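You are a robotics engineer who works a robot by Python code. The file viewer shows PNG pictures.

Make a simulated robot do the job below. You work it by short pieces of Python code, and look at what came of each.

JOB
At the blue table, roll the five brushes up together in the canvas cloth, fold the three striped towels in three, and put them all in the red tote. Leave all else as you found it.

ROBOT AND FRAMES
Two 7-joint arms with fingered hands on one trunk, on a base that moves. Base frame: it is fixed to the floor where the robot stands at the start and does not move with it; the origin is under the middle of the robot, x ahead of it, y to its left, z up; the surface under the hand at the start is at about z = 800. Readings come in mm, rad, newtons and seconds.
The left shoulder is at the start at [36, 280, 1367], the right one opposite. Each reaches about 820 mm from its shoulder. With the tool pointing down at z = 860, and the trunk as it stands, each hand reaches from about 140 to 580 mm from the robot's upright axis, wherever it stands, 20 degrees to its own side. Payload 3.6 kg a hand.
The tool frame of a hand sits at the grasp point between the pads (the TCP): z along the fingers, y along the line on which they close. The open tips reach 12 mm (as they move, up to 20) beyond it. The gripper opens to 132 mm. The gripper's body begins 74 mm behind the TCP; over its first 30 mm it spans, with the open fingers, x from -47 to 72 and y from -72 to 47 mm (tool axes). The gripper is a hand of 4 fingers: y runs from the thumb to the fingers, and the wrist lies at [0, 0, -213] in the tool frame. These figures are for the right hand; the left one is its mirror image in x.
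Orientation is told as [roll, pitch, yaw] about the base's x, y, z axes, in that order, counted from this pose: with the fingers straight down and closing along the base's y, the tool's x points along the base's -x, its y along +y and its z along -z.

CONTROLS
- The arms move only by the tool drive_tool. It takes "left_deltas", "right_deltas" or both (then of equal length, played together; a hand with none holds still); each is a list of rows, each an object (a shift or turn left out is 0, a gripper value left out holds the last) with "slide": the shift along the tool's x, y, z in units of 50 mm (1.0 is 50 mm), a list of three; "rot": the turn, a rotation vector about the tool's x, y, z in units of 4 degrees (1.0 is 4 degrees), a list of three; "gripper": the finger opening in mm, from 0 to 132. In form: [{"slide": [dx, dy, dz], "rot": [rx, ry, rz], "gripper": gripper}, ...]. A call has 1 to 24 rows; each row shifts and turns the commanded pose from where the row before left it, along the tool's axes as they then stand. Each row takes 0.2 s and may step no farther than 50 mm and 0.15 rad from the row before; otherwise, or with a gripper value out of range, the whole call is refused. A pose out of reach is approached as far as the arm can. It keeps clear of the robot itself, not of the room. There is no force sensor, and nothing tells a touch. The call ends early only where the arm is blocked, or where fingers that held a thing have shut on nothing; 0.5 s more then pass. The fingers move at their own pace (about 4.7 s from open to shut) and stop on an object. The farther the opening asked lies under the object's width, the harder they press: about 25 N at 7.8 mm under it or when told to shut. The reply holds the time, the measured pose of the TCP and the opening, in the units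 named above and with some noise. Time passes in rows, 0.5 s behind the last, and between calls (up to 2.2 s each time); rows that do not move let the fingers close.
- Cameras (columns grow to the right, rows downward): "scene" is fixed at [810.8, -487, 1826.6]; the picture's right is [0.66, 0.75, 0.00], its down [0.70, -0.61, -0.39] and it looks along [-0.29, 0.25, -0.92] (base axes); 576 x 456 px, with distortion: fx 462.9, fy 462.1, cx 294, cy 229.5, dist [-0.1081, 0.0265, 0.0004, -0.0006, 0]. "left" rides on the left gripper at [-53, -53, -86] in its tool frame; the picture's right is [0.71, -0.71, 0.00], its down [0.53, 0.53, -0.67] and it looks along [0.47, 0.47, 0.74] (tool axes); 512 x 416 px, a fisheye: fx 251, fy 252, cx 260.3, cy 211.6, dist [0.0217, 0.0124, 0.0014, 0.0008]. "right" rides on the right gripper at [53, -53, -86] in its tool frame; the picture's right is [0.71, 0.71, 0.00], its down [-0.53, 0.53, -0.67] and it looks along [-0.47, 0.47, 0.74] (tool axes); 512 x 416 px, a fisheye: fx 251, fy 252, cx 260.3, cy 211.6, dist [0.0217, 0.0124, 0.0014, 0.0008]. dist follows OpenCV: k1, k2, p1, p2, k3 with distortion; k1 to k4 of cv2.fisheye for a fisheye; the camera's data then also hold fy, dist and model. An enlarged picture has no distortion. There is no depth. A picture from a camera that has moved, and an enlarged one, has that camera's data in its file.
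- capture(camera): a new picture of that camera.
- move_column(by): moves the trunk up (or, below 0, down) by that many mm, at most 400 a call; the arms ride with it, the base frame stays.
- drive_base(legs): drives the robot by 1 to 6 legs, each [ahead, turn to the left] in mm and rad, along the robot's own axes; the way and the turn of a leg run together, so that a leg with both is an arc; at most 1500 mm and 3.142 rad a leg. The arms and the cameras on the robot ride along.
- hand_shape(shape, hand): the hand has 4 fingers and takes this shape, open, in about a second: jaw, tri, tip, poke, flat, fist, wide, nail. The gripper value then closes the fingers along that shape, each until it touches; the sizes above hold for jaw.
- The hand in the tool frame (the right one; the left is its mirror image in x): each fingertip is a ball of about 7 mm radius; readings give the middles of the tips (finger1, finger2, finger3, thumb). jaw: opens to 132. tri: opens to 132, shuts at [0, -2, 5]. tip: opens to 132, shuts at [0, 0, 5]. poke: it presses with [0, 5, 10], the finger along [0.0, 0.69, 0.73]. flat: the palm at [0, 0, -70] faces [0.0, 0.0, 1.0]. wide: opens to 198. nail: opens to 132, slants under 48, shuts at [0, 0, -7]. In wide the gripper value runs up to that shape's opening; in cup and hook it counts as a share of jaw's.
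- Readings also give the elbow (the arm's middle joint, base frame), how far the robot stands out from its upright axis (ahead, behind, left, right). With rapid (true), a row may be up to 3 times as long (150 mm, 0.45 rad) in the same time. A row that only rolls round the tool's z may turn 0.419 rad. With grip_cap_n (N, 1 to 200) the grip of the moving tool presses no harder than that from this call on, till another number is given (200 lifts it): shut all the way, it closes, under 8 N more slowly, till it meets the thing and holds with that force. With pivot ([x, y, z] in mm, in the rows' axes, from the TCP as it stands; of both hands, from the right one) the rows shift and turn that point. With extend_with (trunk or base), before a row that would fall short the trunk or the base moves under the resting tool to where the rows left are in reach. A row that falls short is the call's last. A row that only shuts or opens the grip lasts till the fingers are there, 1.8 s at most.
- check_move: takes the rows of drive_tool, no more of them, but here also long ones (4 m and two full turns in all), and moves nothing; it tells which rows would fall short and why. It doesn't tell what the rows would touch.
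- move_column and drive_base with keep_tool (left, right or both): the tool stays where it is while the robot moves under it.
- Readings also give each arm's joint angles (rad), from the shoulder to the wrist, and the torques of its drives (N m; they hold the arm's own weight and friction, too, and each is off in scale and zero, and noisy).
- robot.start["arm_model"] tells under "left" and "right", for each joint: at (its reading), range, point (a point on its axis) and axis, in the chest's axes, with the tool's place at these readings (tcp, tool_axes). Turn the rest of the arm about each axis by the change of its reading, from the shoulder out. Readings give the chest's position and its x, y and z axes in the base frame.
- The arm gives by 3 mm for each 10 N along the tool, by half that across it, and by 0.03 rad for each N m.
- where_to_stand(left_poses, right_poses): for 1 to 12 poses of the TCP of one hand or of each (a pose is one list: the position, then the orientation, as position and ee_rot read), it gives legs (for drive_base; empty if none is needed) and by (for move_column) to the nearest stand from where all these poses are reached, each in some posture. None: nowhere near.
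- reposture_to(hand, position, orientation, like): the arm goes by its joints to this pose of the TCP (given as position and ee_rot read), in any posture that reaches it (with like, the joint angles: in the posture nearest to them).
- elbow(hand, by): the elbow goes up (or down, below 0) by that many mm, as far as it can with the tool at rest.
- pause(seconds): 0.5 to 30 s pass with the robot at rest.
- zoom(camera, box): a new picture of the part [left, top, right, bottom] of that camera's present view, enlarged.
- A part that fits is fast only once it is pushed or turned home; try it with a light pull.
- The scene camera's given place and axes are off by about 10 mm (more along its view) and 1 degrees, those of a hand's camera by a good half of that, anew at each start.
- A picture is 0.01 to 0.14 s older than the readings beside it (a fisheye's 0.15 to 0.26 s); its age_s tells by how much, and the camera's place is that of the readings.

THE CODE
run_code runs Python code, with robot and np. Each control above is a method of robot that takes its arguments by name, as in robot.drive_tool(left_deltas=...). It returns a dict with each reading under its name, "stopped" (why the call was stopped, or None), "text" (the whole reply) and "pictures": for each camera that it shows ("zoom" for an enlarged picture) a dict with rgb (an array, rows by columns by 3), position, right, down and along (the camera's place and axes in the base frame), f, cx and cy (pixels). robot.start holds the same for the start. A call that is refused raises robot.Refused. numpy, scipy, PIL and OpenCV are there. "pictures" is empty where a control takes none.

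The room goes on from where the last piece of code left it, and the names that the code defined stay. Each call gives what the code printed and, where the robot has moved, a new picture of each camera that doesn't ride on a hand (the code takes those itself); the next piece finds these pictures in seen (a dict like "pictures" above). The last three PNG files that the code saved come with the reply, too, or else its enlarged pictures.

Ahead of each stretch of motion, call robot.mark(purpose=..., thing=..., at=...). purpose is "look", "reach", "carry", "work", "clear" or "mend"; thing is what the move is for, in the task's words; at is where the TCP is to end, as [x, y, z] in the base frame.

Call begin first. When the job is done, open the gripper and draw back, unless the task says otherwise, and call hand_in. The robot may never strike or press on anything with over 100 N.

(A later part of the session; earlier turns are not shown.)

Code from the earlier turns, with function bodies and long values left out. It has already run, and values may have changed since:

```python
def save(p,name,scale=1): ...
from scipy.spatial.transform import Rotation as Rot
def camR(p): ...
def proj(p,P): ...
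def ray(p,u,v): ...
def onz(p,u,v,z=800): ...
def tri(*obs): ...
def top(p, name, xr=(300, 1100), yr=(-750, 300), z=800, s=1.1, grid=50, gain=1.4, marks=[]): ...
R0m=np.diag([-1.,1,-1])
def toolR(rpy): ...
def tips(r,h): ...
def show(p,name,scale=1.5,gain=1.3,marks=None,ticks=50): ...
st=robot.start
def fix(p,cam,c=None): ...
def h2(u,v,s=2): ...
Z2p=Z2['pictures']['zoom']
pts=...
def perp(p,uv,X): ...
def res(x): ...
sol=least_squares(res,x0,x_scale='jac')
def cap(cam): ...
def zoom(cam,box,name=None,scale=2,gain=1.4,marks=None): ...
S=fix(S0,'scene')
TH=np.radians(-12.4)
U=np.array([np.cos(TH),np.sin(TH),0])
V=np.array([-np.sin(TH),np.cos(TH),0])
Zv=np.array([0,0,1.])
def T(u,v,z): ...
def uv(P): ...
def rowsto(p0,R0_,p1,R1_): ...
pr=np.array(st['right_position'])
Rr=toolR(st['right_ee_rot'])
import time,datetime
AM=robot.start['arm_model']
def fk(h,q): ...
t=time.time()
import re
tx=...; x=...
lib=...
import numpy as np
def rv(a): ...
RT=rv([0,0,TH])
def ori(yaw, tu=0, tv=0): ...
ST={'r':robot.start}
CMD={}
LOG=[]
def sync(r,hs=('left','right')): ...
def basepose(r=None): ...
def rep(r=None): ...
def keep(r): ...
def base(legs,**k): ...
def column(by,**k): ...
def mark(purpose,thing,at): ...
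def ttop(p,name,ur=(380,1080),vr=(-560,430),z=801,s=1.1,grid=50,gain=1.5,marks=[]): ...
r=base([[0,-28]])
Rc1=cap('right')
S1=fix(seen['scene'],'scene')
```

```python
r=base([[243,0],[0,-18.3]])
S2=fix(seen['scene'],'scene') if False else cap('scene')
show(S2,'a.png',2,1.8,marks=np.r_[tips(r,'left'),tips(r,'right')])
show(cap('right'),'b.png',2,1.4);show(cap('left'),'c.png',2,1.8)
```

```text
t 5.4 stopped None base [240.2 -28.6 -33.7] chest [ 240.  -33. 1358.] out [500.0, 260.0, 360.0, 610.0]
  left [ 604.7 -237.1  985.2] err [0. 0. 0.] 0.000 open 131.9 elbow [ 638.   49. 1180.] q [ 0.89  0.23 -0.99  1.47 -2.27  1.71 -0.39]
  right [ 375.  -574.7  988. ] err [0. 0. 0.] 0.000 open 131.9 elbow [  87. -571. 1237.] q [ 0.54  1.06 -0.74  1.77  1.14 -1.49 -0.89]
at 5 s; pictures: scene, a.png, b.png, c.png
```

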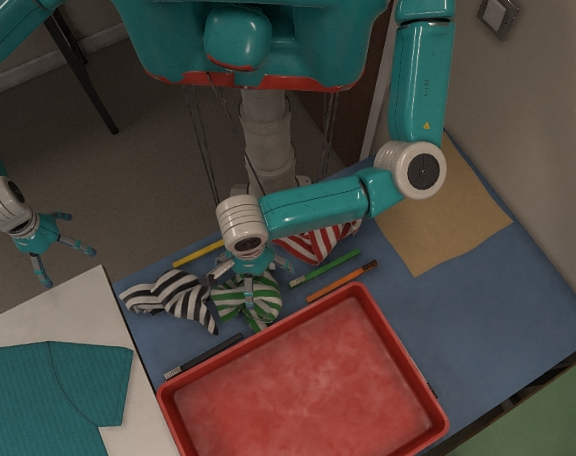

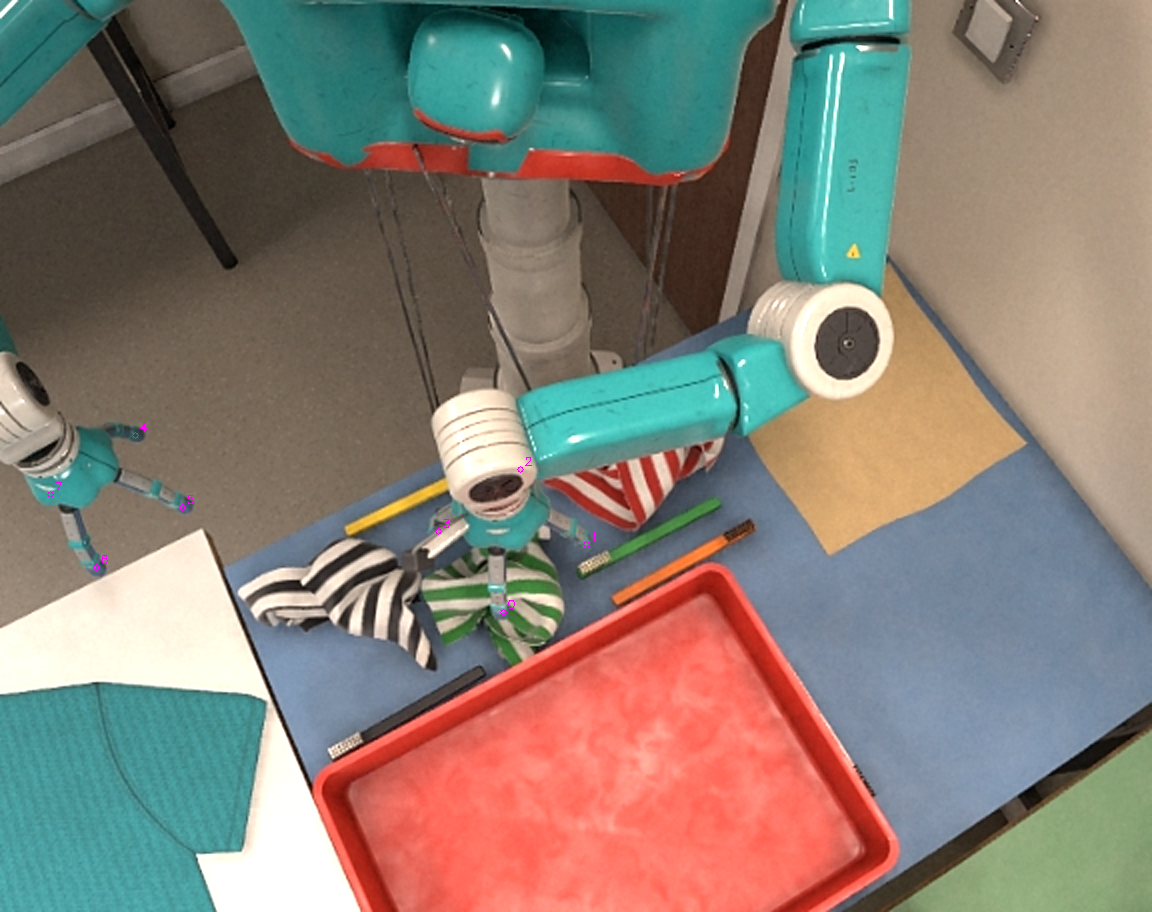

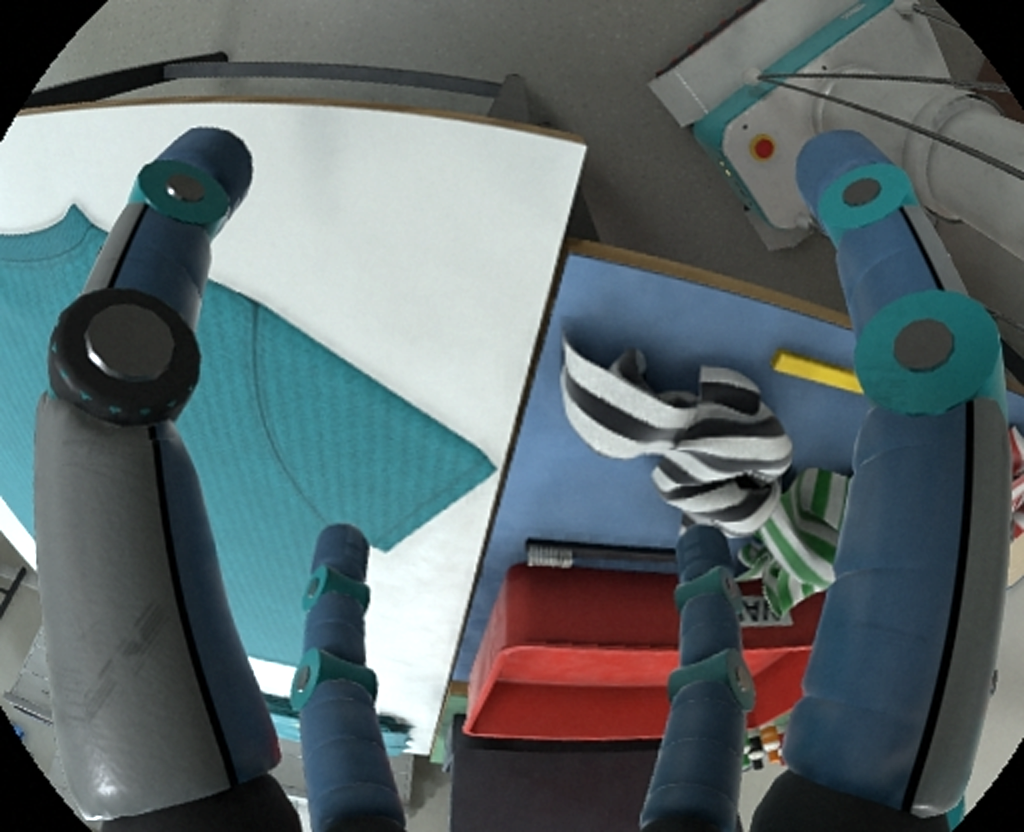

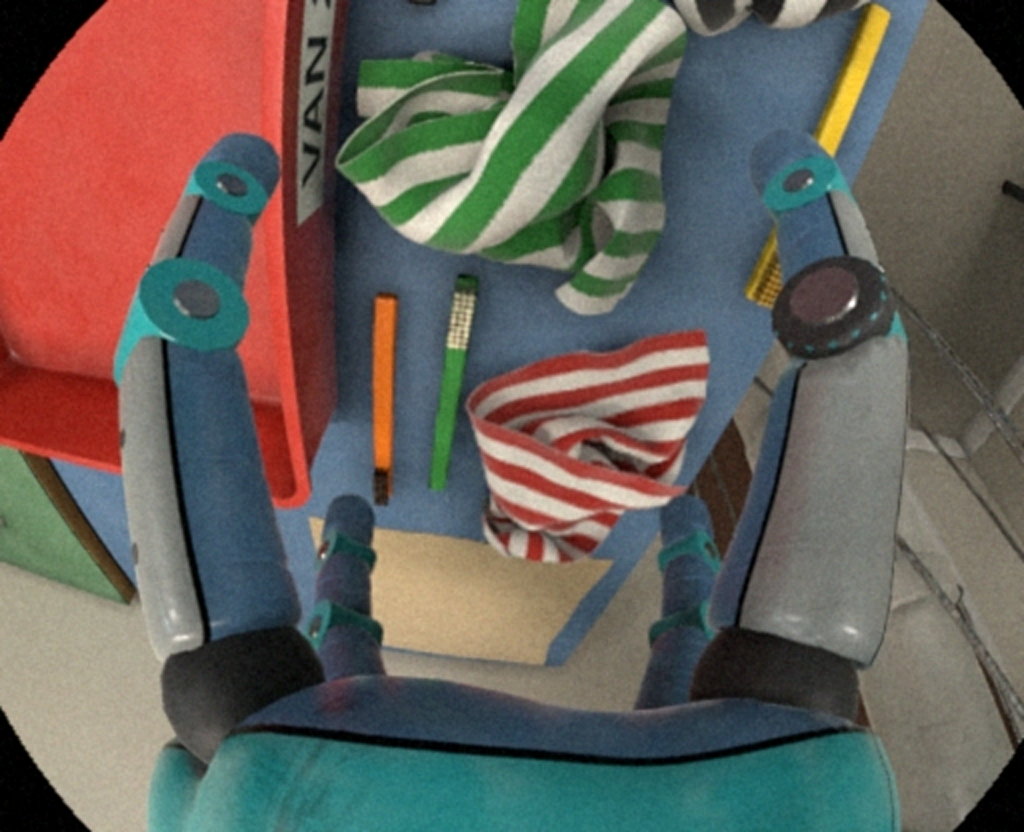

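```python
lib=r'''
from scipy.spatial.transform import Slerp
from scipy.interpolate import PchipInterpolator
def chest(r=None):
    r=r or ST['r'];return np.array(r['chest position'],float),np.array(r['chest axes'],float).T
def ikfollow(h,poses,q=None,ch=None):
    cp,cR=ch or chest();q=np.array(ST['r'][h+'_joint angles'] if q is None else q,float);rg=np.array(AM[h]['range']);out=[]
    for p,Rm in poses:
        pt=cR.T@(p-cp);Rt=cR.T@Rm
        for it in range(25):
            x,Rx,P,A=fk(h,q);e=np.r_[(pt-x)/300,Rot.from_matrix(Rt@Rx.T).as_rotvec()]
            if np.linalg.norm(e)<2e-4: break
            J=np.r_[np.cross(A,x-P).T/300,A.T];n=np.linalg.norm(e)
            if n>.1: e=e*.1/n
            q=np.clip(q+J.T@np.linalg.solve(J@J.T+1e-3*np.eye(6),e),rg[:,0],rg[:,1])
        x,Rx,P,A=fk(h,q);out.append((q.copy(),uv(cR@P[3]+cp),np.linalg.norm(pt-x)))
    return out
def plan(h,wps,start=None,smooth=True):
    # wps: list of (uvz or None, R or None, rows, opening or None); passes through the points
    p0,Rp=start or CMD[h];ts=[0];P=[np.array(p0)];Rs=[Rp];G=[]
    for w in wps:
        P.append(P[-1] if w[0] is None else T(*w[0]));Rs.append(Rs[-1] if w[1] is None else w[1]);ts.append(ts[-1]+w[2])
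        g=w[3] if len(w)>3 else None
        G+=list(g) if isinstance(g,(list,tuple,np.ndarray)) else [g]*w[2]
    tt=np.arange(1,ts[-1]+1);Pt=uv(np.array(P))
    if smooth and len(ts)>2: X=PchipInterpolator(ts,Pt)(tt)
    else: X=np.stack([np.interp(tt,ts,Pt[:,i]) for i in range(3)],-1)
    RR=Slerp(ts,Rot.from_matrix(np.array(Rs)))(tt).as_matrix()
    return [(T(*x),Rm,g) for x,Rm,g in zip(X,RR,G)]
def torows(h,pl):
    p,Rm=CMD[h];rows=[]
    for x,Rx,g in pl:
        d=rowsto(p,Rm,x,Rx);d={k:[float(a) for a in v] for k,v in d.items()}
        if g is not None: d['gripper']=float(g)
        rows.append(d);p,Rm=x,Rx
    return rows
def plans(left=None,right=None,smooth=True):
    o={h:plan(h,w,smooth=smooth) for h,w in (('left',left),('right',right)) if w}
    n=max(len(p) for p in o.values())
    for h in o: o[h]+=[(o[h][-1][0],o[h][-1][1],None)]*(n-len(o[h]))
    return o
def chk(left=None,right=None,smooth=True,verbose=True):
    o=plans(left,right,smooth)
    for h,pl in o.items():
        rows=torows(h,pl);f=ikfollow(h,[(a,b) for a,b,c in pl])
        print(h,'rows',len(rows),'max step %.1f rot %.3f'%(max(np.linalg.norm(d['slide'])*50 for d in rows),max(np.linalg.norm(d['rot'])*np.radians(4) for d in rows)),'model: q',np.round(f[-1][0],2),'elbow',np.round(f[-1][1]),'max v',round(max(a[1][1] for a in f)),'min z',round(min(a[1][2] for a in f)),'err',round(max(a[2] for a in f),1))
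    n=len(next(iter(o.values())));k=int(np.ceil(n/24))
    c=robot.check_move(**{h+'_deltas':torows(h,pl[k-1::k]) for h,pl in o.items()})
    print([l for l in c['text'].split('\n') if 'fingertips' not in l])
def go(left=None,right=None,smooth=True,quiet=False,**k):
    o=plans(left,right,smooth);n=len(next(iter(o.values())))
    for i in range(0,n,24):
        r=keep(robot.drive_tool(**{h+'_deltas':torows(h,pl[i:i+24]) for h,pl in o.items()},**k))
        for h,pl in o.items(): CMD[h]=list(pl[i:i+24][-1][:2])
        if r['stopped']: print(r['text']);rep();sync(r,o.keys());return r
    if not quiet: rep()
    return r
def here(h): return uv(CMD[h][0])
'''
open('lib2.py','w').write(lib);exec(lib)
def yawof(R): 
    M=RT.T@R@R0m.T;return np.degrees(np.arctan2(M[1,0],M[0,0]))
print(yawof(CMD['left'][1]),yawof(CMD['right'][1]))
Y=[uv(np.r_[x[21:].reshape(-1,2)[i],0]) for i in range(14)];print(np.round(Y,1))
chk(left=[((447,-288,960),ori(-45),8,50)],right=[((642,-448,975),ori(-45),8,120)])
```

```text
-33.723102508031275 -34.18146874413593
Traceback (most recent call last):
  File "code14", line 64, in <module>
    Y=[uv(np.r_[x[21:].reshape(-1,2)[i],0]) for i in range(14)];print(np.round(Y,1))
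                ~^^^^^
TypeError: 'int' object is not subscriptable
at 5 s; pictures: none, as the robot has not moved
```

```python
LM=np.c_[sol.x[21:].reshape(-1,2),[sol.x[18+k] for k,o in pts]];print(np.round(uv(LM),1))
chk(left=[((447,-288,960),ori(-45),8,50)],right=[((642,-448,975),ori(-45),8,120)])
Lc2=cap('left');Rc2=cap('right')
ttop(Lc2,'a.png',ur=(400,760),vr=(-440,120),z=809,s=2);ttop(S,'b.png',ur=(400,760),vr=(-440,120),z=809,s=2);ttop(Rc2,'c.png',ur=(400,760),vr=(-560,-200),z=809,s=2);
```

```text
[[ 624.8 -171.1  821.7]
 [ 625.1 -137.2  821.7]
 [ 670.9   28.7  821.7]
 [ 671.2 -155.2  809.4]
 [ 626.4   12.4  809.4]
 [ 745.8   92.7  801.8]
 [ 441.1  101.6  801.8]
 [ 747.9  396.5  801.8]
 [ 445.6  401.9  801.8]
 [ 445.9 -390.9  809.4]
 [ 676.1 -505.1  821.7]
 [ 675.1 -472.4  821.7]
 [ 669.4 -321.7  809.4]
 [ 450.7 -208.1  821.7]]
left rows 8 max step 21.0 rot 0.025 model: q [ 0.89 -0.11 -1.17  1.33 -2.36  1.66 -0.33] elbow [ 557.  -20. 1167.] max v 41 min z 1167 err 0.0
right rows 8 max step 37.0 rot 0.024 model: q [ 1.1   0.21 -0.9   0.74  0.98 -1.46 -0.75] elbow [ 357. -434. 1237.] max v -434 min z 1208 err 0.0
['every row is in reach']
at 5 s; pictures: scene, a.png, b.png, c.png
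```

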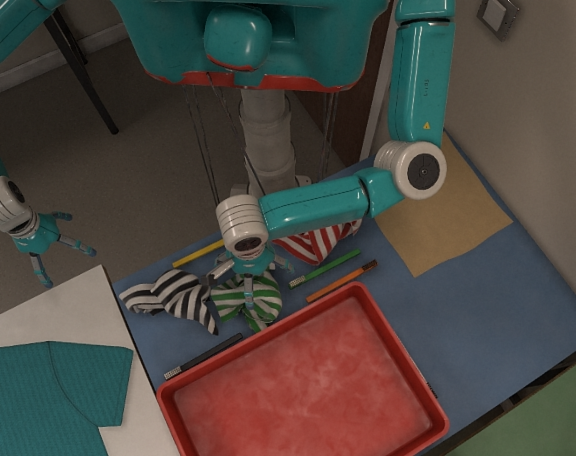

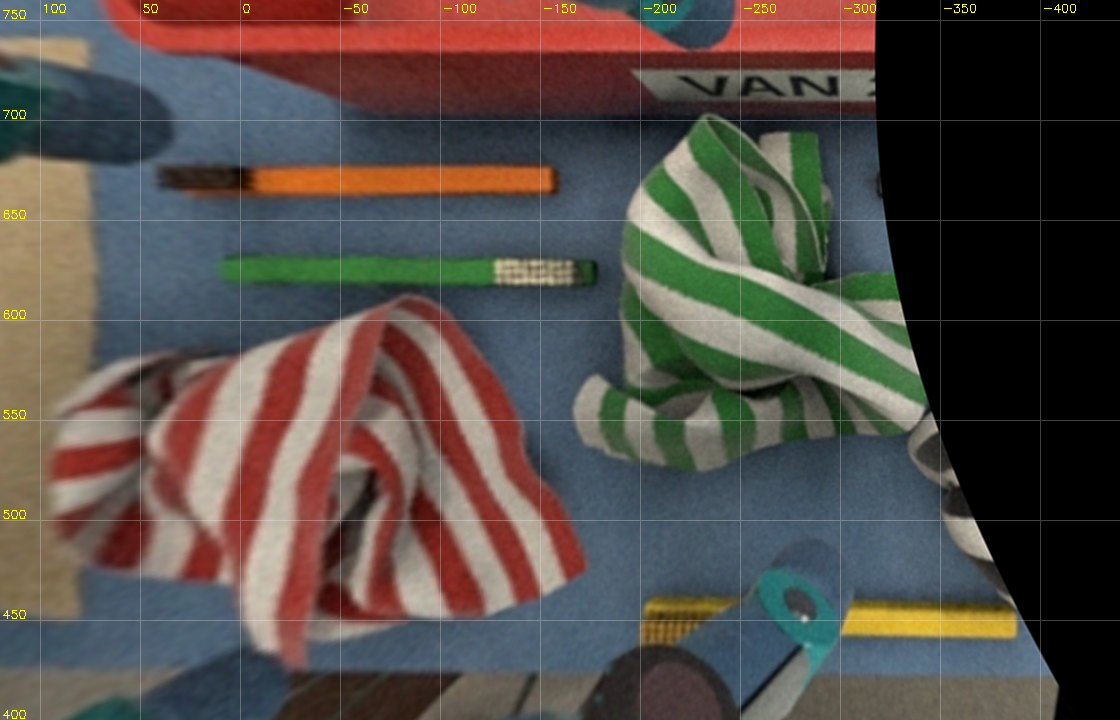

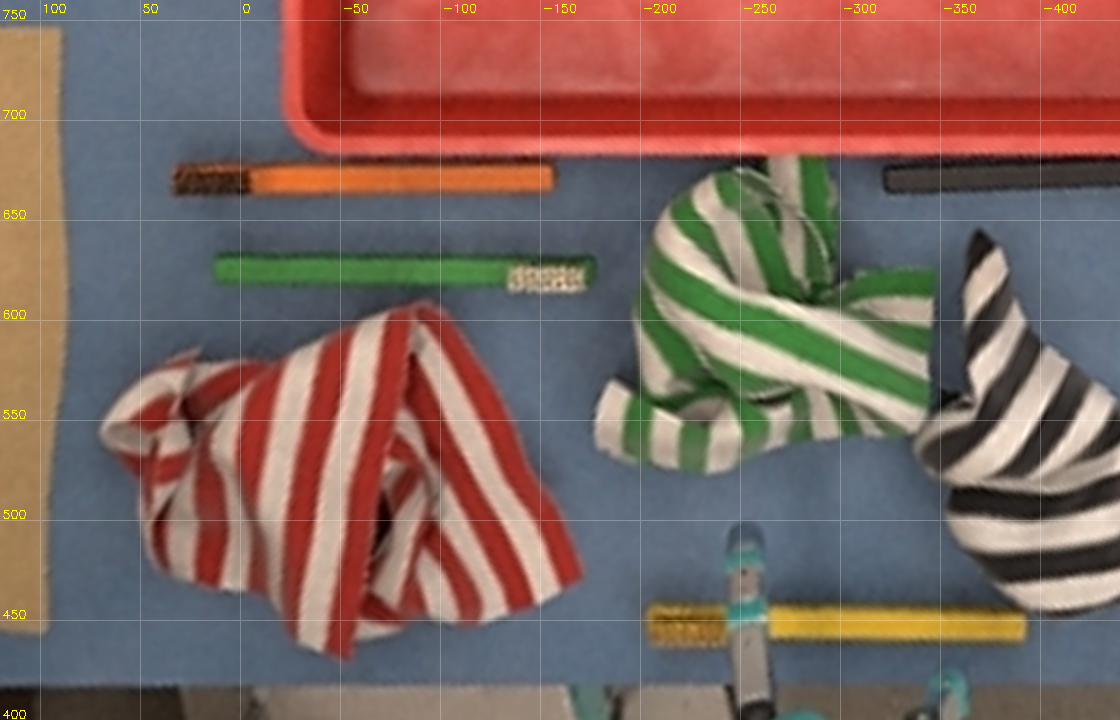

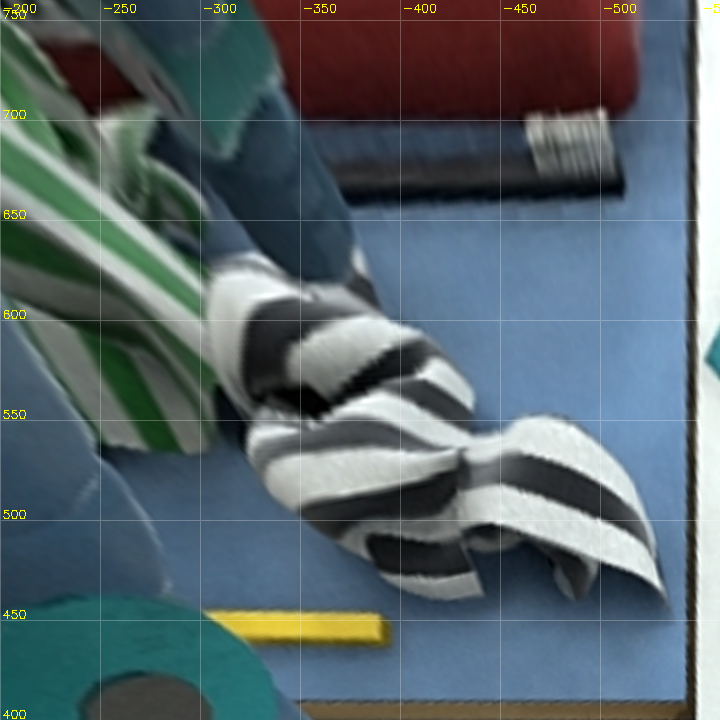

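```python
mark('reach','yellow brush (left hand) and black brush (right hand)',(448,-288,813))
r=go(left=[((448,-288,975),ori(-44),8,50)],right=[((634,-452,980),ori(-43),8,116)])
print(r['left_fingertips'],r['right_fingertips'])
r=column(-120)
print(r['left_fingertips'],r['right_fingertips'],r['chest axes'],r['left_joint torques'],r['right_joint torques'])
La=cap('left');Ra=cap('right')
show(La,'a.png',2,1.8,marks=tips(r,'left'));show(Ra,'b.png',2,1.4,marks=tips(r,'right'))
zoom('scene',[120,270,260,400],'c.png',2,1.7,marks=tips(r,'right'));
```

```text
t 8.3 stopped None base [240.3 -28.6 -33.7] chest [ 241.  -33. 1359.] out [640.0, 250.0, 360.0, 360.0]
  left [ 448.1 -288.4  975.8] err [ 0.1 -0.4  0.8] 0.006 open 50.2 elbow [ 562.  -23. 1173.] q [ 0.92 -0.1  -1.16  1.37 -2.34  1.7  -0.28]
  right [ 633.8 -451.8  980.4] err [-0.2  0.2  0.4] 0.004 open 115.0 elbow [ 347. -448. 1234.] q [ 1.07  0.26 -0.89  0.85  0.98 -1.5  -0.74]
[[-31.5, 0.0, 4.7], [-0.5, 32.2, 5.1], [33.0, -0.3, 5.0], [0.7, -31.9, 5.4]] [[64.4, -0.4, 5.3], [0.1, 64.1, 5.4], [-64.6, -0.1, 4.7], [0.2, -64.6, 4.6]]
t 10.3 stopped None base [240.3 -28.6 -33.7] chest [ 242.  -34. 1239.] out [640.0, 260.0, 360.0, 360.0]
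  left [ 448.  -288.2  856.8] err [0. 0. 0.] 0.000 open 50.2 elbow [ 603.  -51. 1127.] q [ 1.24 -0.01 -1.46  1.39 -1.96  1.42 -0.09]
  right [ 633.8 -451.6  861.5] err [0. 0. 0.] 0.000 open 115.0 elbow [ 344. -435. 1094.] q [ 1.01  0.2  -0.68  0.87  0.76 -1.58 -0.8 ]
[[-31.5, 0.0, 4.7], [-0.5, 32.2, 5.1], [33.0, -0.3, 5.0], [0.7, -31.9, 5.4]] [[64.4, -0.4, 5.3], [0.1, 64.1, 5.4], [-64.6, -0.1, 4.7], [0.2, -64.6, 4.6]] [[0.6931, -0.7208, -0.0085], [0.7208, 0.6931, -0.0001], [0.0059, -0.006, 1.0]] [10.27, -0.14, 5.33, 1.39, -0.23, -0.29, 0.03] [14.41, 0.45, 3.67, 2.54, -0.11, 0.06, 0.09]
at 10 s; pictures: scene, a.png, b.png, c.png
```

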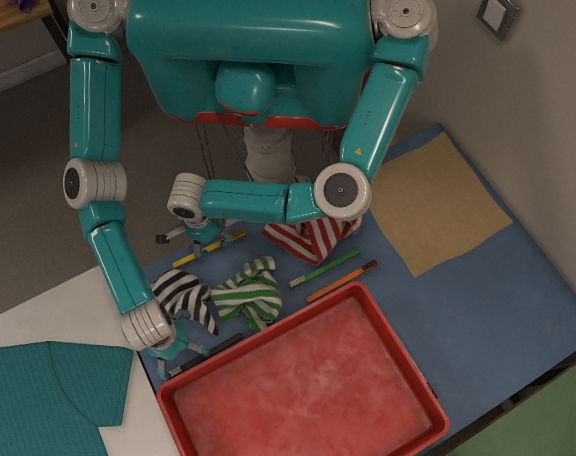

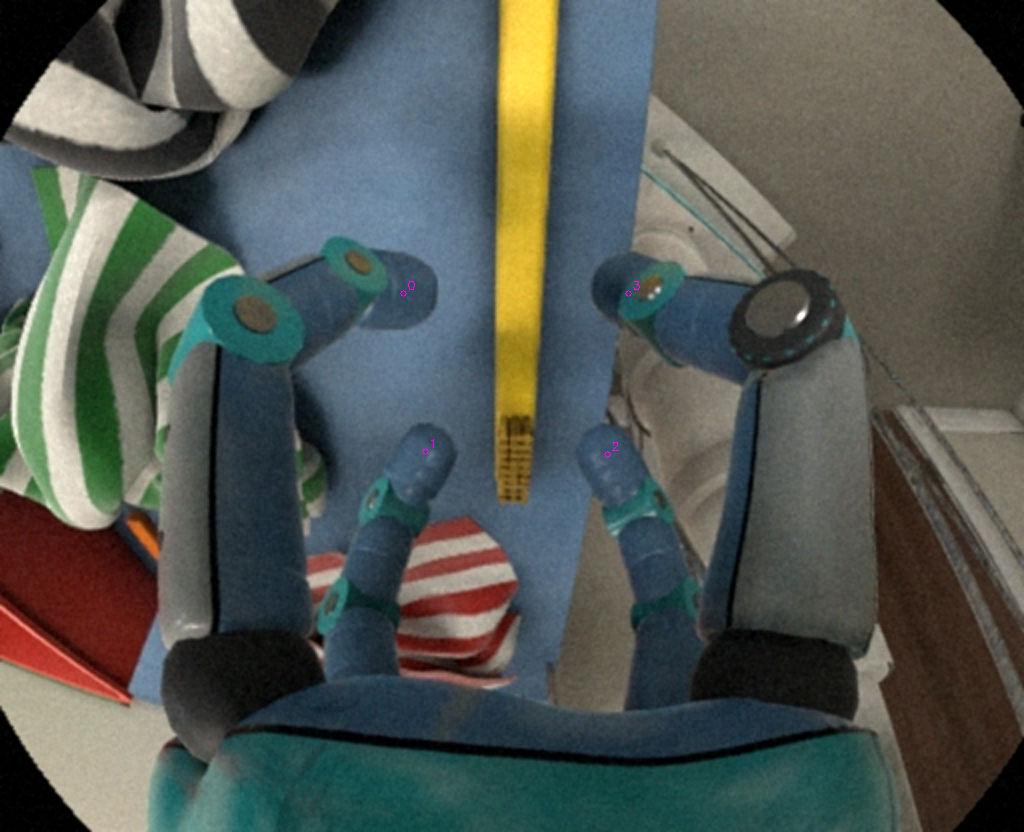

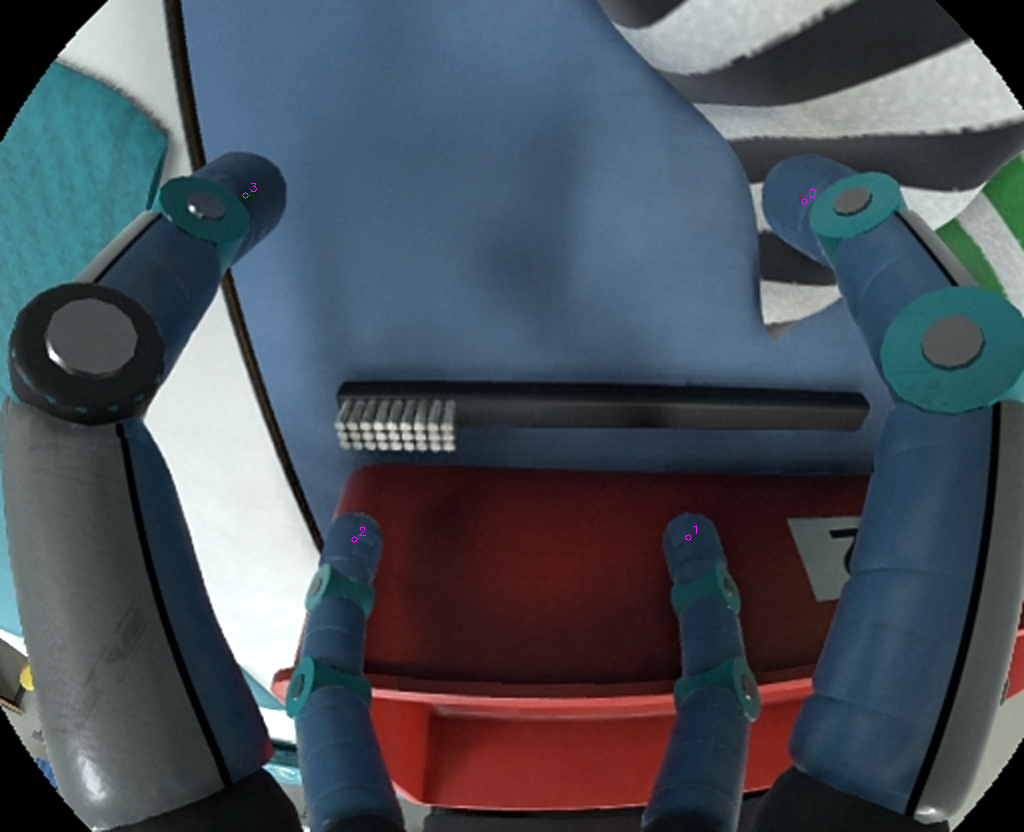

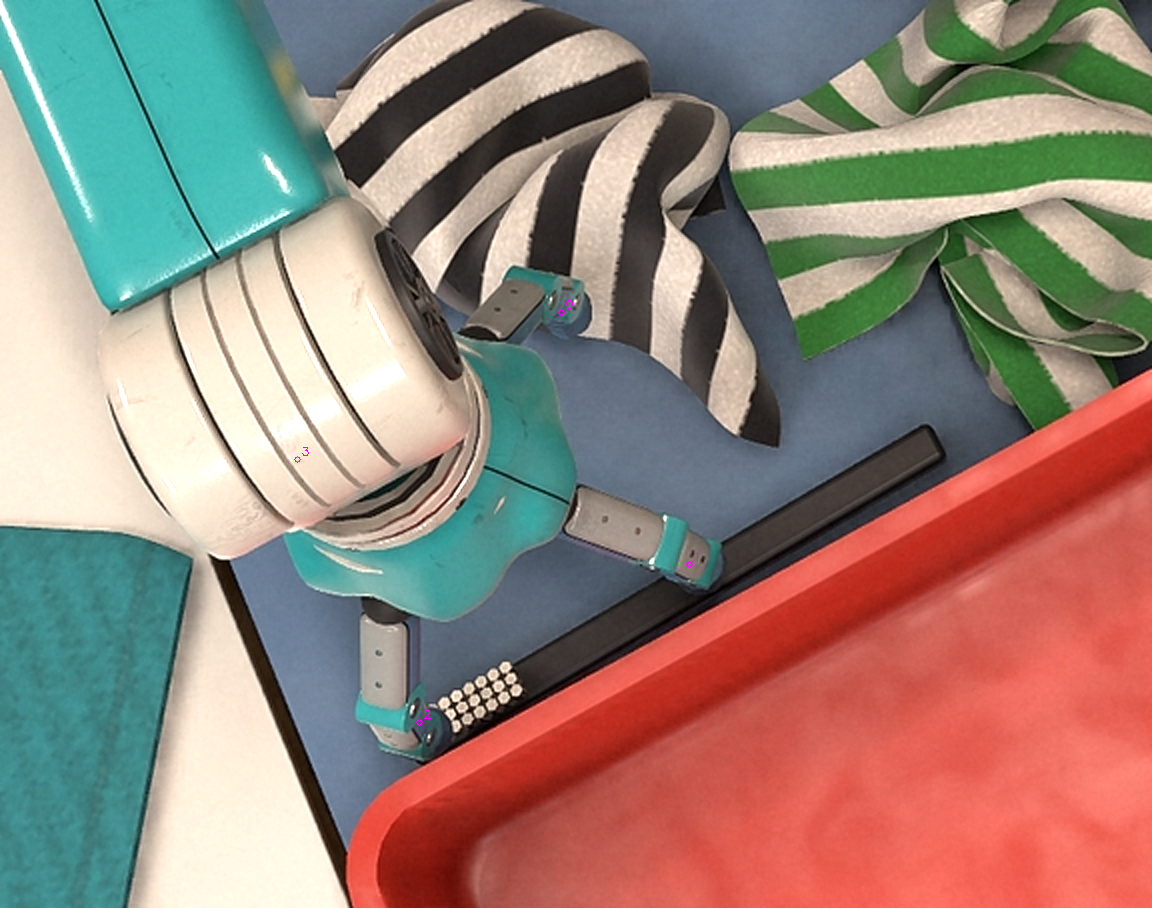

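```python
def onplane(p,u,v,o,n):
    d=ray(p,u,v);c=np.array(p['position']);return c+d*((o-c)@n)/(d@n)
def intool(r,h,P): return toolR(r[h+'_ee_rot']).T@(P-np.array(r[h+'_position']))
Rm=toolR(r['right_ee_rot']);o=np.array(r['right_position'])
print('R f2',[intool(r,'right',onplane(Ra,*h2(*a),o,Rm[:,0])) for a in [(688,537),(705,590),(716,688),(728,812)]])
Rm=toolR(r['left_ee_rot']);o=np.array(r['left_position'])
print('L f2',[intool(r,'left',onplane(La,*h2(*a),o,Rm[:,0])) for a in [(427,452),(395,507),(362,606),(358,680)]])
print('black top ends',[uv(onz(Ra,*h2(*a),809.4)) for a in [(865,413),(470,412)]],'wall foot',[uv(onz(Ra,*h2(*a),801)) for a in [(400,463),(860,476)]])
print('bristle',tri((Ra,*h2(343,433)),(Z2p and fix(Z2p,'scene'),*h2(232,808)))[0]@np.c_[U,V,Zv],'rim',[uv(onz(Ra,*h2(*a),891)) for a in [(400,696),(660,700)]])
print('yellow',[uv(onz(La,*h2(*a),809.4)) for a in [(528,10),(522,200),(516,410)]],'edge',[uv(onz(La,*h2(*a),801)) for a in [(656,10),(640,200)]])
```

```text
R f2 [array([-0.   , 64.367,  5.539]), array([ -0.   ,  67.063, -10.248]), array([ -0.   ,  60.427, -38.285]), array([  0.   ,  55.382, -66.03 ])]
L f2 [array([ 0.   , 31.925,  4.948]), array([ 0.   , 42.847, -7.048]), array([ -0.  ,  49.36, -33.02]), array([  0.   ,  44.483, -52.134])]
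black top ends [array([ 668.454, -321.003,  809.4  ]), array([ 675.392, -467.053,  809.4  ])] wall foot [array([ 709.717, -495.793,  801.   ]), array([ 712.573, -292.068,  801.   ])]
bristle [ 675.852 -505.936  820.872] rim [array([ 707.205, -482.144,  891.   ]), array([ 709.476, -409.536,  891.   ])]
yellow [array([ 446.535, -365.784,  809.4  ]), array([ 447.076, -316.607,  809.4  ]), array([ 447.855, -243.872,  809.4  ])] edge [array([ 414.484, -368.992,  801.   ]), array([ 413.489, -315.886,  801.   ])]
at 10 s; pictures: none, as the robot has not moved
```

```python
r=go(left=[((447.4,-288,828),None,3),((447.4,-288,813),None,3)],right=[((644,-452,838),None,3),((645,-452,813),None,3)])
print(r['left_fingertips'],r['right_fingertips'],r['left_joint torques'],r['right_joint torques'])
Lb=cap('left');Rb=cap('right')
show(Lb,'a.png',2,1.8);show(Rb,'b.png',2,1.6)
print(uv(tips(r,'left')),uv(tips(r,'right')))
```

```text
t 11.9 stopped None base [240.3 -28.6 -33.7] chest [ 242.  -34. 1239.] out [650.0, 260.0, 360.0, 350.0]
  left [ 447.1 -287.9  812.7] err [-0.3  0.1 -0.3] 0.000 open 50.2 elbow [ 589.  -49. 1106.] q [ 1.17 -0.06 -1.53  1.28 -2.01  1.34 -0.13]
  right [ 645.1 -452.6  814.3] err [ 0.1 -0.6  1.3] 0.005 open 114.8 elbow [ 371. -402. 1105.] q [ 1.08  0.08 -0.68  0.5   0.76 -1.38 -0.93]
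[[-31.5, 0.0, 4.7], [-0.5, 32.2, 5.1], [33.0, -0.3, 5.0], [0.7, -31.9, 5.4]] [[64.4, -0.4, 5.3], [0.1, 64.1, 5.4], [-64.6, -0.1, 4.7], [0.2, -64.6, 4.6]] [9.68, -0.42, 4.94, 1.9, -0.18, -0.27, 0.11] [13.75, 0.23, 2.86, 2.3, -0.06, 0.03, 0.09]
[[ 469.72  -309.82   808.126]
 [ 469.819 -265.124  807.666]
 [ 423.144 -265.202  807.567]
 [ 424.401 -310.372  807.233]] [[ 597.768 -408.984  809.129]
 [ 688.783 -405.672  808.9  ]
 [ 692.31  -496.751  809.471]
 [ 600.93  -499.722  809.7  ]]
at 12 s; pictures: scene, a.png, b.png
```

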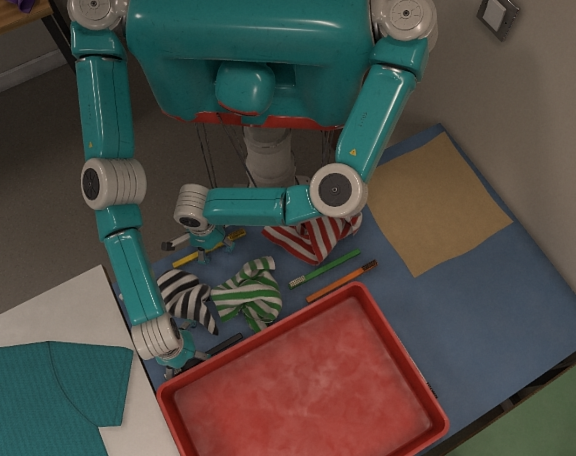

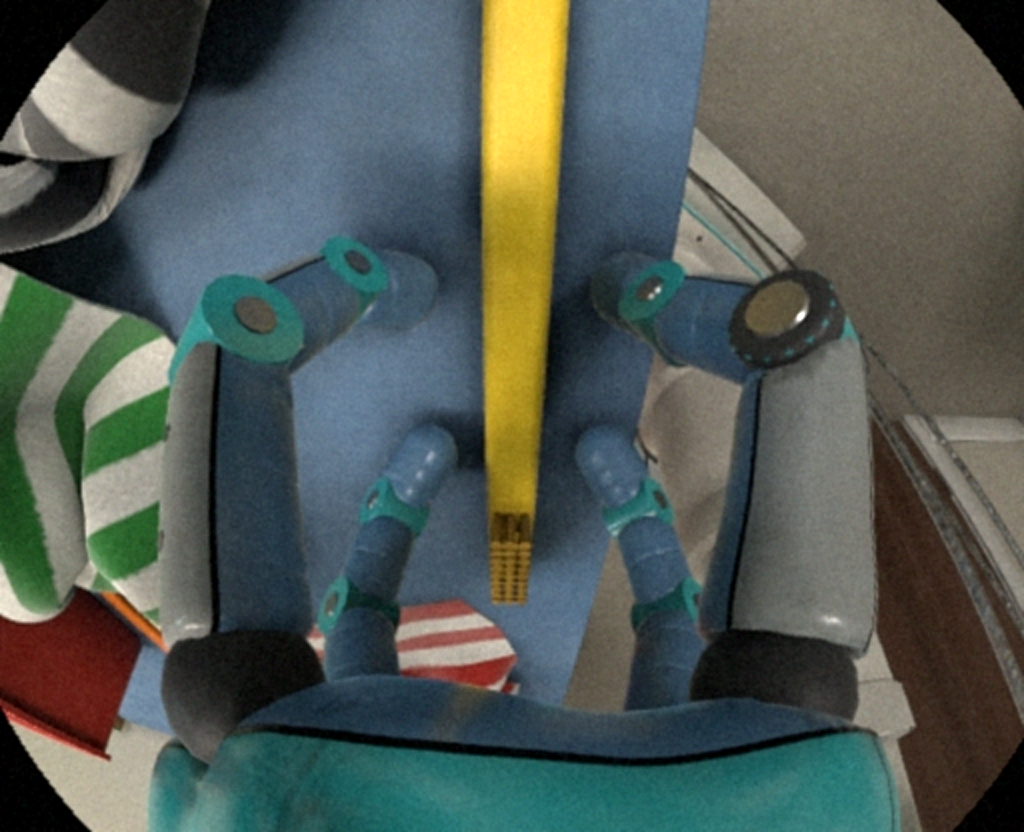

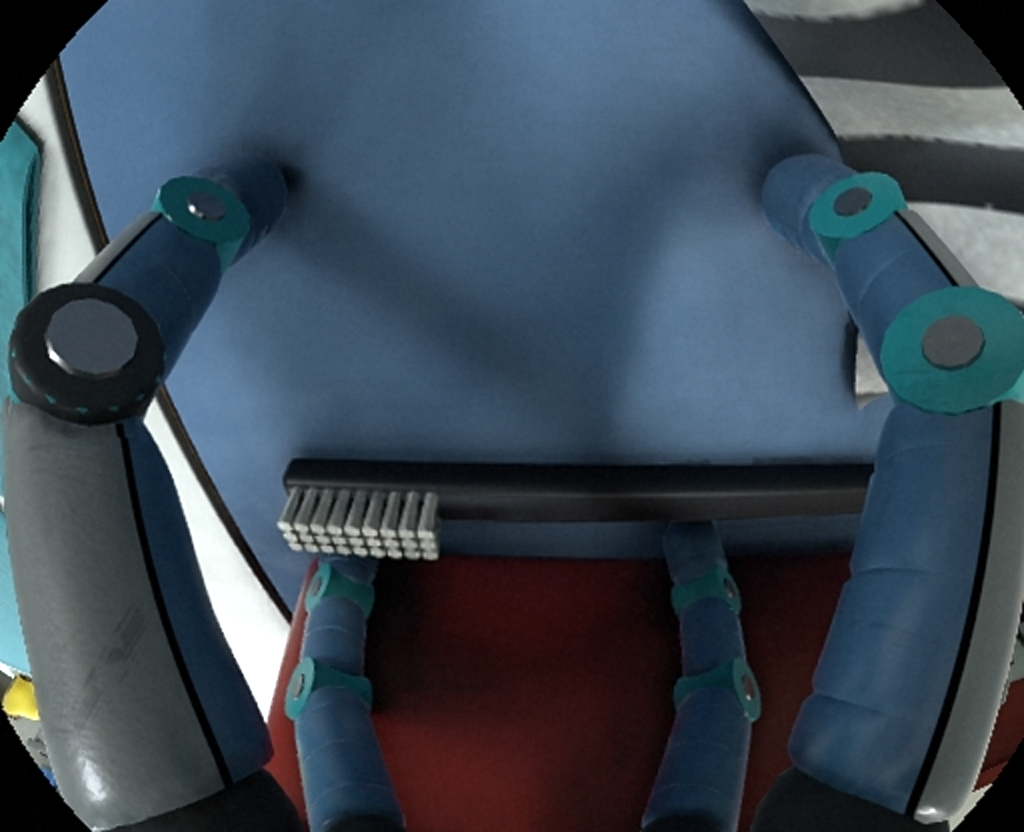

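```python
X,e=tri((La,*h2(513,501)),(Lb,*h2(509,603)));print('yellow bristle end',uv(X),e)
X,e=tri((La,*h2(513,501)),(Lb,*h2(509,603)),(fix(Z2p,'scene'),*h2(540,234)));print('with scene',uv(X),e)
for a,b in [((341,427),(284,525)),((450,427),(433,529)),((450,447),(435,555))]:
    X,e=tri((Ra,*h2(*a)),(Rb,*h2(*b)));print('black bristle',uv(X),e)
for z in (806,808,810):
    print(z,[round(uv(onz(p,*h2(*a),z))[0]-uv(onz(p,*h2(*b),z))[0],2) for p,a,b in [(La,(498,200),(548,200)),(Lb,(482,200),(559,200))]])
zoom('left',[190,110,340,250],'a.png',2,1.9);zoom('right',[290,200,400,300],'b.png',2,2.2);
```

```text
yellow bristle end [ 448.467 -206.323  818.747] [0.0, 0.0]
with scene [ 448.806 -204.433  817.297] [0.3, 0.5, 0.7]
black bristle [ 673.76  -507.44   820.225] [0.2, 0.2]
black bristle [ 674.582 -472.317  817.788] [0.3, 0.3]
black bristle [ 679.42  -472.013  821.689] [0.5, 0.5]
806 [np.float64(13.58), np.float64(14.12)]
808 [np.float64(13.38), np.float64(13.81)]
810 [np.float64(13.18), np.float64(13.51)]
at 12 s; pictures: a.png, b.png
```

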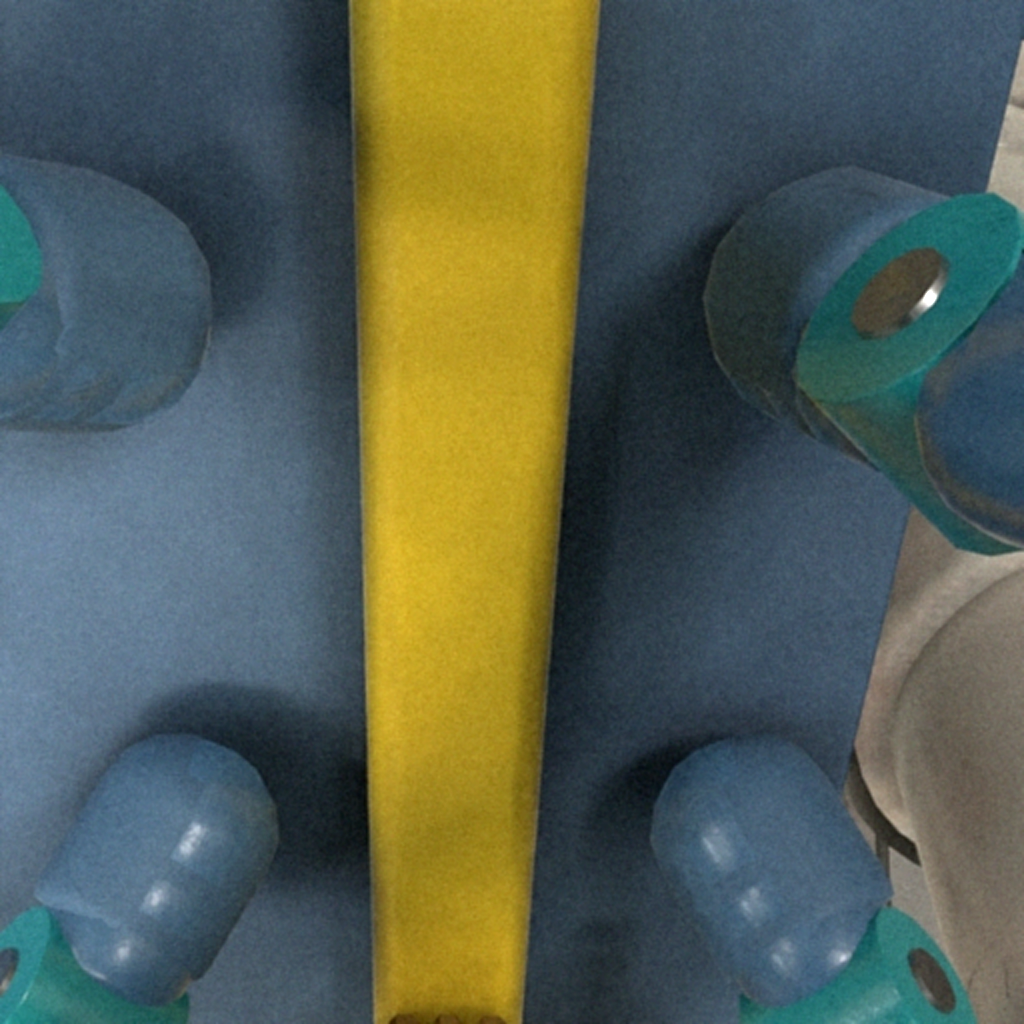

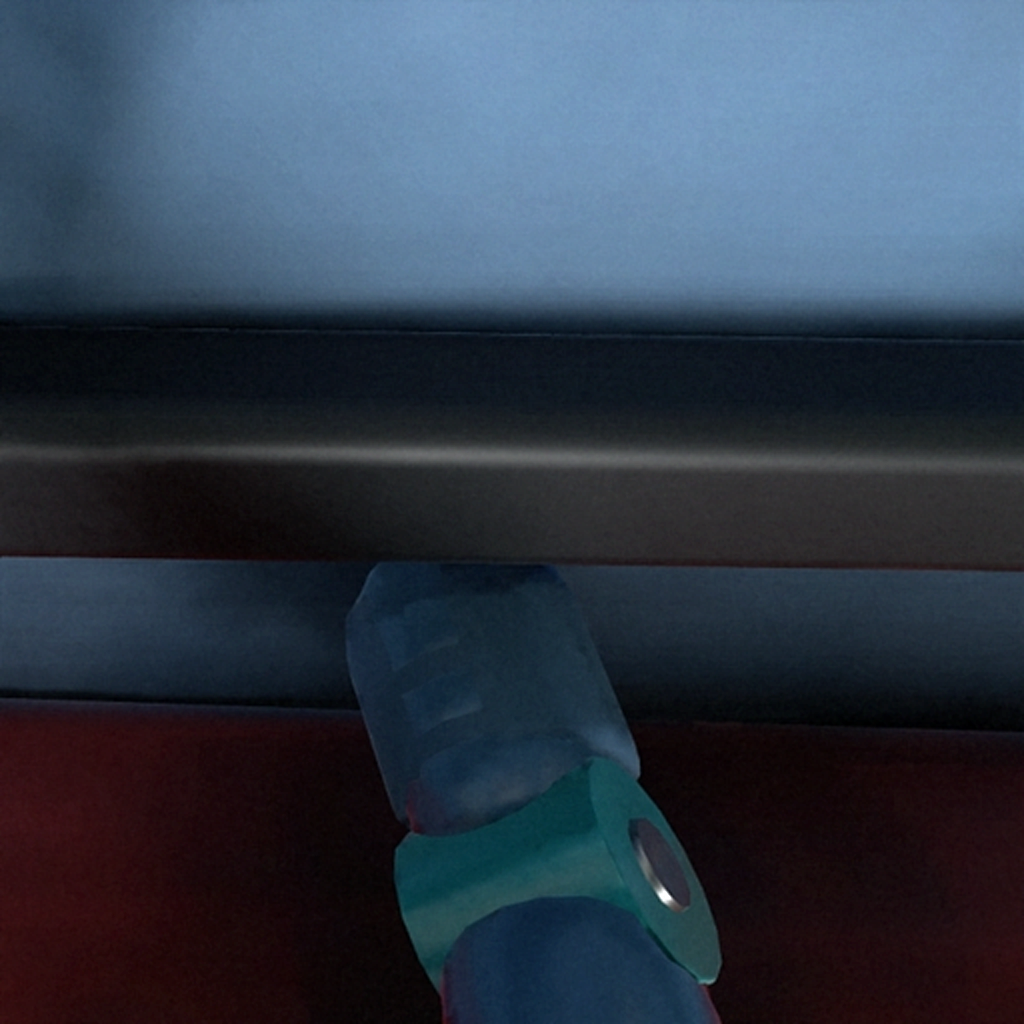

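```python
r=go(left=[((447.4,-288,809.8),None,1),(None,None,16,0)],right=[((645,-452,810.5),None,1),(None,None,16,0)],grip_cap_n=12)
print(r['left_fingertips'],r['right_fingertips'],r['left_joint torques'],r['right_joint torques'])
Lb=cap('left');Rb=cap('right')
show(Lb,'a.png',2,1.8);show(Rb,'b.png',2,1.6)
print(uv(tips(r,'left')),uv(tips(r,'right')))
```

```text
t 20.9 stopped None base [240.3 -28.6 -33.7] chest [ 240.  -33. 1239.] out [620.0, 250.0, 360.0, 350.0]
  left [ 446.2 -287.8  811. ] err [-1.2  0.2  1.2] 0.003 open 20.7 elbow [ 588.  -49. 1105.] q [ 1.17 -0.06 -1.53  1.28 -2.01  1.33 -0.13]
  right [ 646.9 -451.7  816.7] err [1.9 0.3 6.2] 0.006 open 45.4 elbow [ 374. -399. 1110.] q [ 1.09  0.07 -0.68  0.47  0.76 -1.37 -0.94]
[[-17.1, 0.2, 4.3], [-0.7, 16.5, 4.8], [14.2, 0.7, 4.0], [0.1, -14.3, 4.2]] [[42.3, -0.3, 5.2], [0.0, 7.4, -1.1], [12.7, -0.2, 1.1], [0.2, -37.9, 5.0]] [9.07, -0.3, 4.0, 1.28, 0.03, 0.0, 0.09] [8.73, -0.07, 1.53, 0.22, -0.2, 0.31, -0.08]
[[ 458.669 -299.554  806.82 ]
 [ 458.212 -276.438  806.238]
 [ 436.513 -277.437  806.902]
 [ 436.224 -298.022  806.771]] [[ 615.858 -422.968  811.585]
 [ 651.964 -446.336  817.793]
 [ 637.5   -443.173  815.626]
 [ 620.775 -479.199  811.738]]
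at 21 s; pictures: scene, a.png, b.png
```

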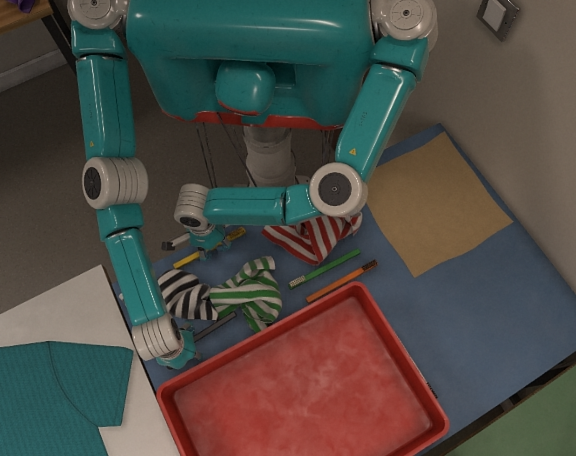

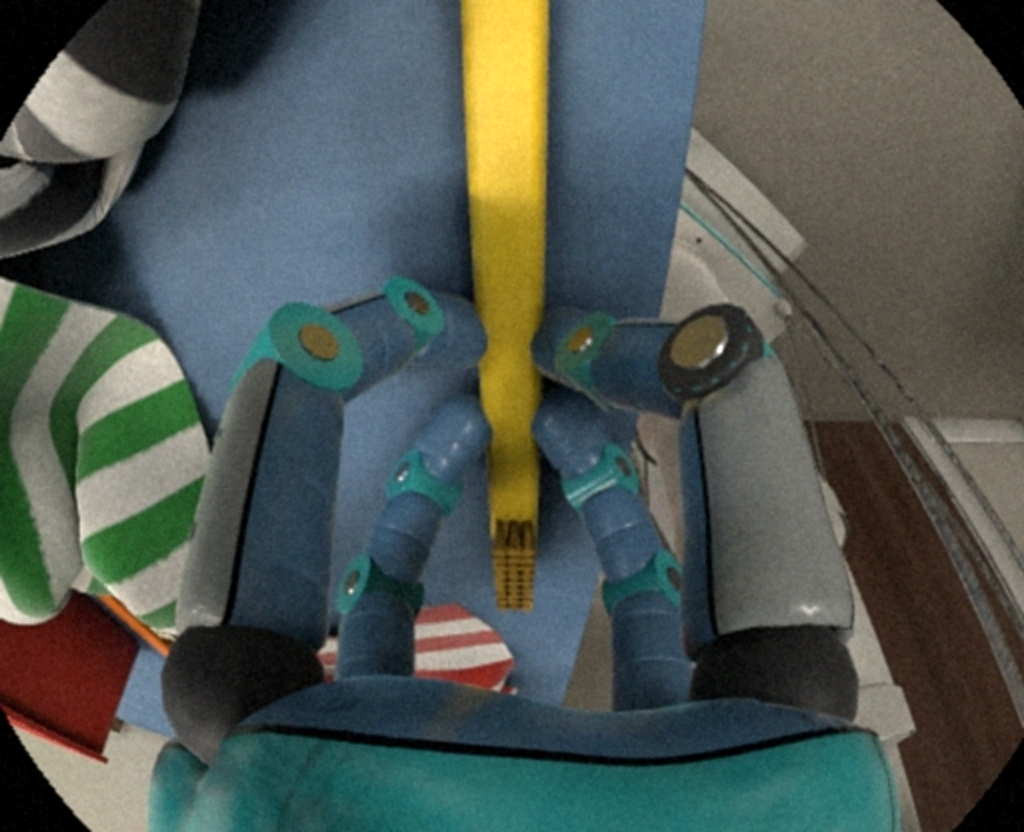

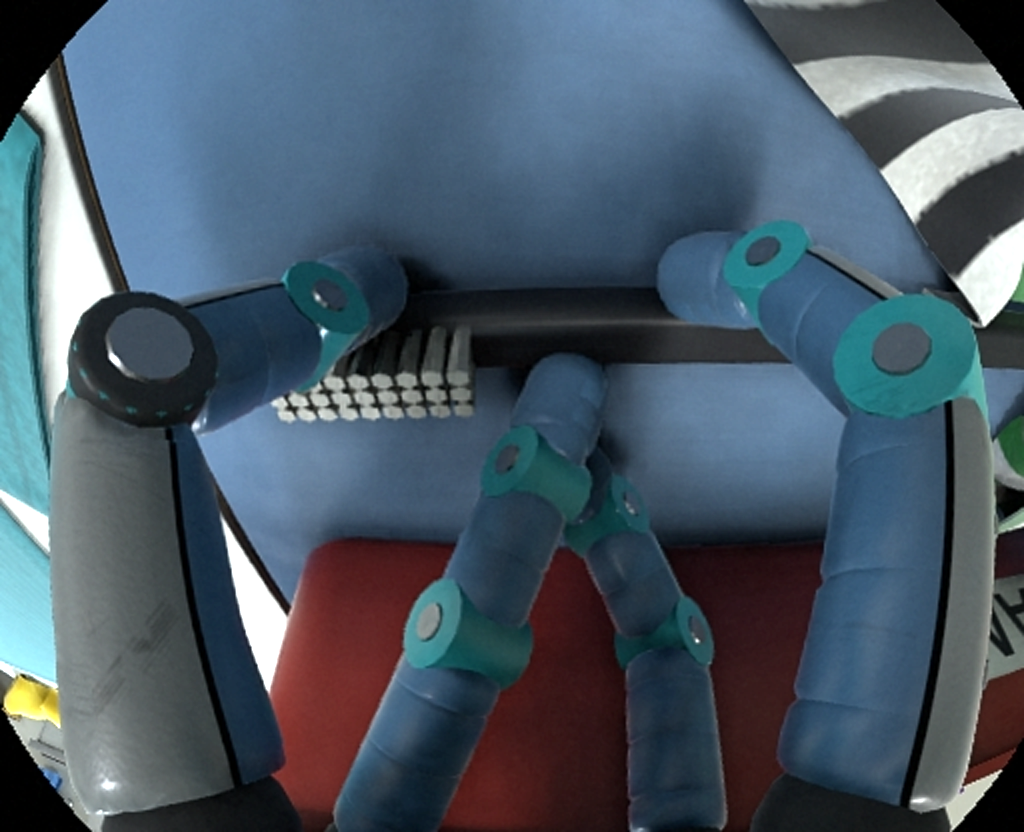

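```python
print([uv(onz(Rb,*h2(*a),808)) for a in [(500,345),(640,341),(1010,345)]],uv(onz(Rb,*h2(462,396),820.2)),uv(onz(Rb,*h2(286,402),820.2)))
mark('mend','black brush',(628,-442,811))
r=go(right=[((643,-451,826),None,1),((628,-442,827),None,3,46)])
print(r['right_fingertips'])
Rb=cap('right');show(Rb,'b.png',2,1.6)
ttop(Rb,'c.png',ur=(560,720),vr=(-540,-300),z=808,s=4,grid=20,marks=list(uv(tips(r,'right'))));
```

```text
[array([ 634.622, -456.898,  808.   ]), array([ 632.385, -430.383,  808.   ]), array([ 622.564, -328.016,  808.   ])] [ 637.301 -463.079  820.2  ] [ 639.574 -496.428  820.2  ]
t 22.9 stopped None base [240.3 -28.6 -33.7] chest [ 242.  -34. 1238.] out [610.0, 250.0, 360.0, 350.0]
  left [ 446.4 -288.1  811.1] err [-1.  -0.1  1.3] 0.002 open 20.3 elbow [ 589.  -49. 1105.] q [ 1.17 -0.06 -1.53  1.28 -2.01  1.33 -0.13]
  right [ 629.3 -441.8  826.2] err [ 1.3  0.2 -0.8] 0.002 open 46.1 elbow [ 343. -423. 1081.] q [ 0.97  0.16 -0.69  0.81  0.73 -1.51 -0.81]
[[30.7, -0.6, 5.4], [-0.3, 29.3, 4.9], [-28.9, 0.2, 6.2], [-0.7, -29.8, 5.3]]
at 23 s; pictures: scene, b.png, c.png
```

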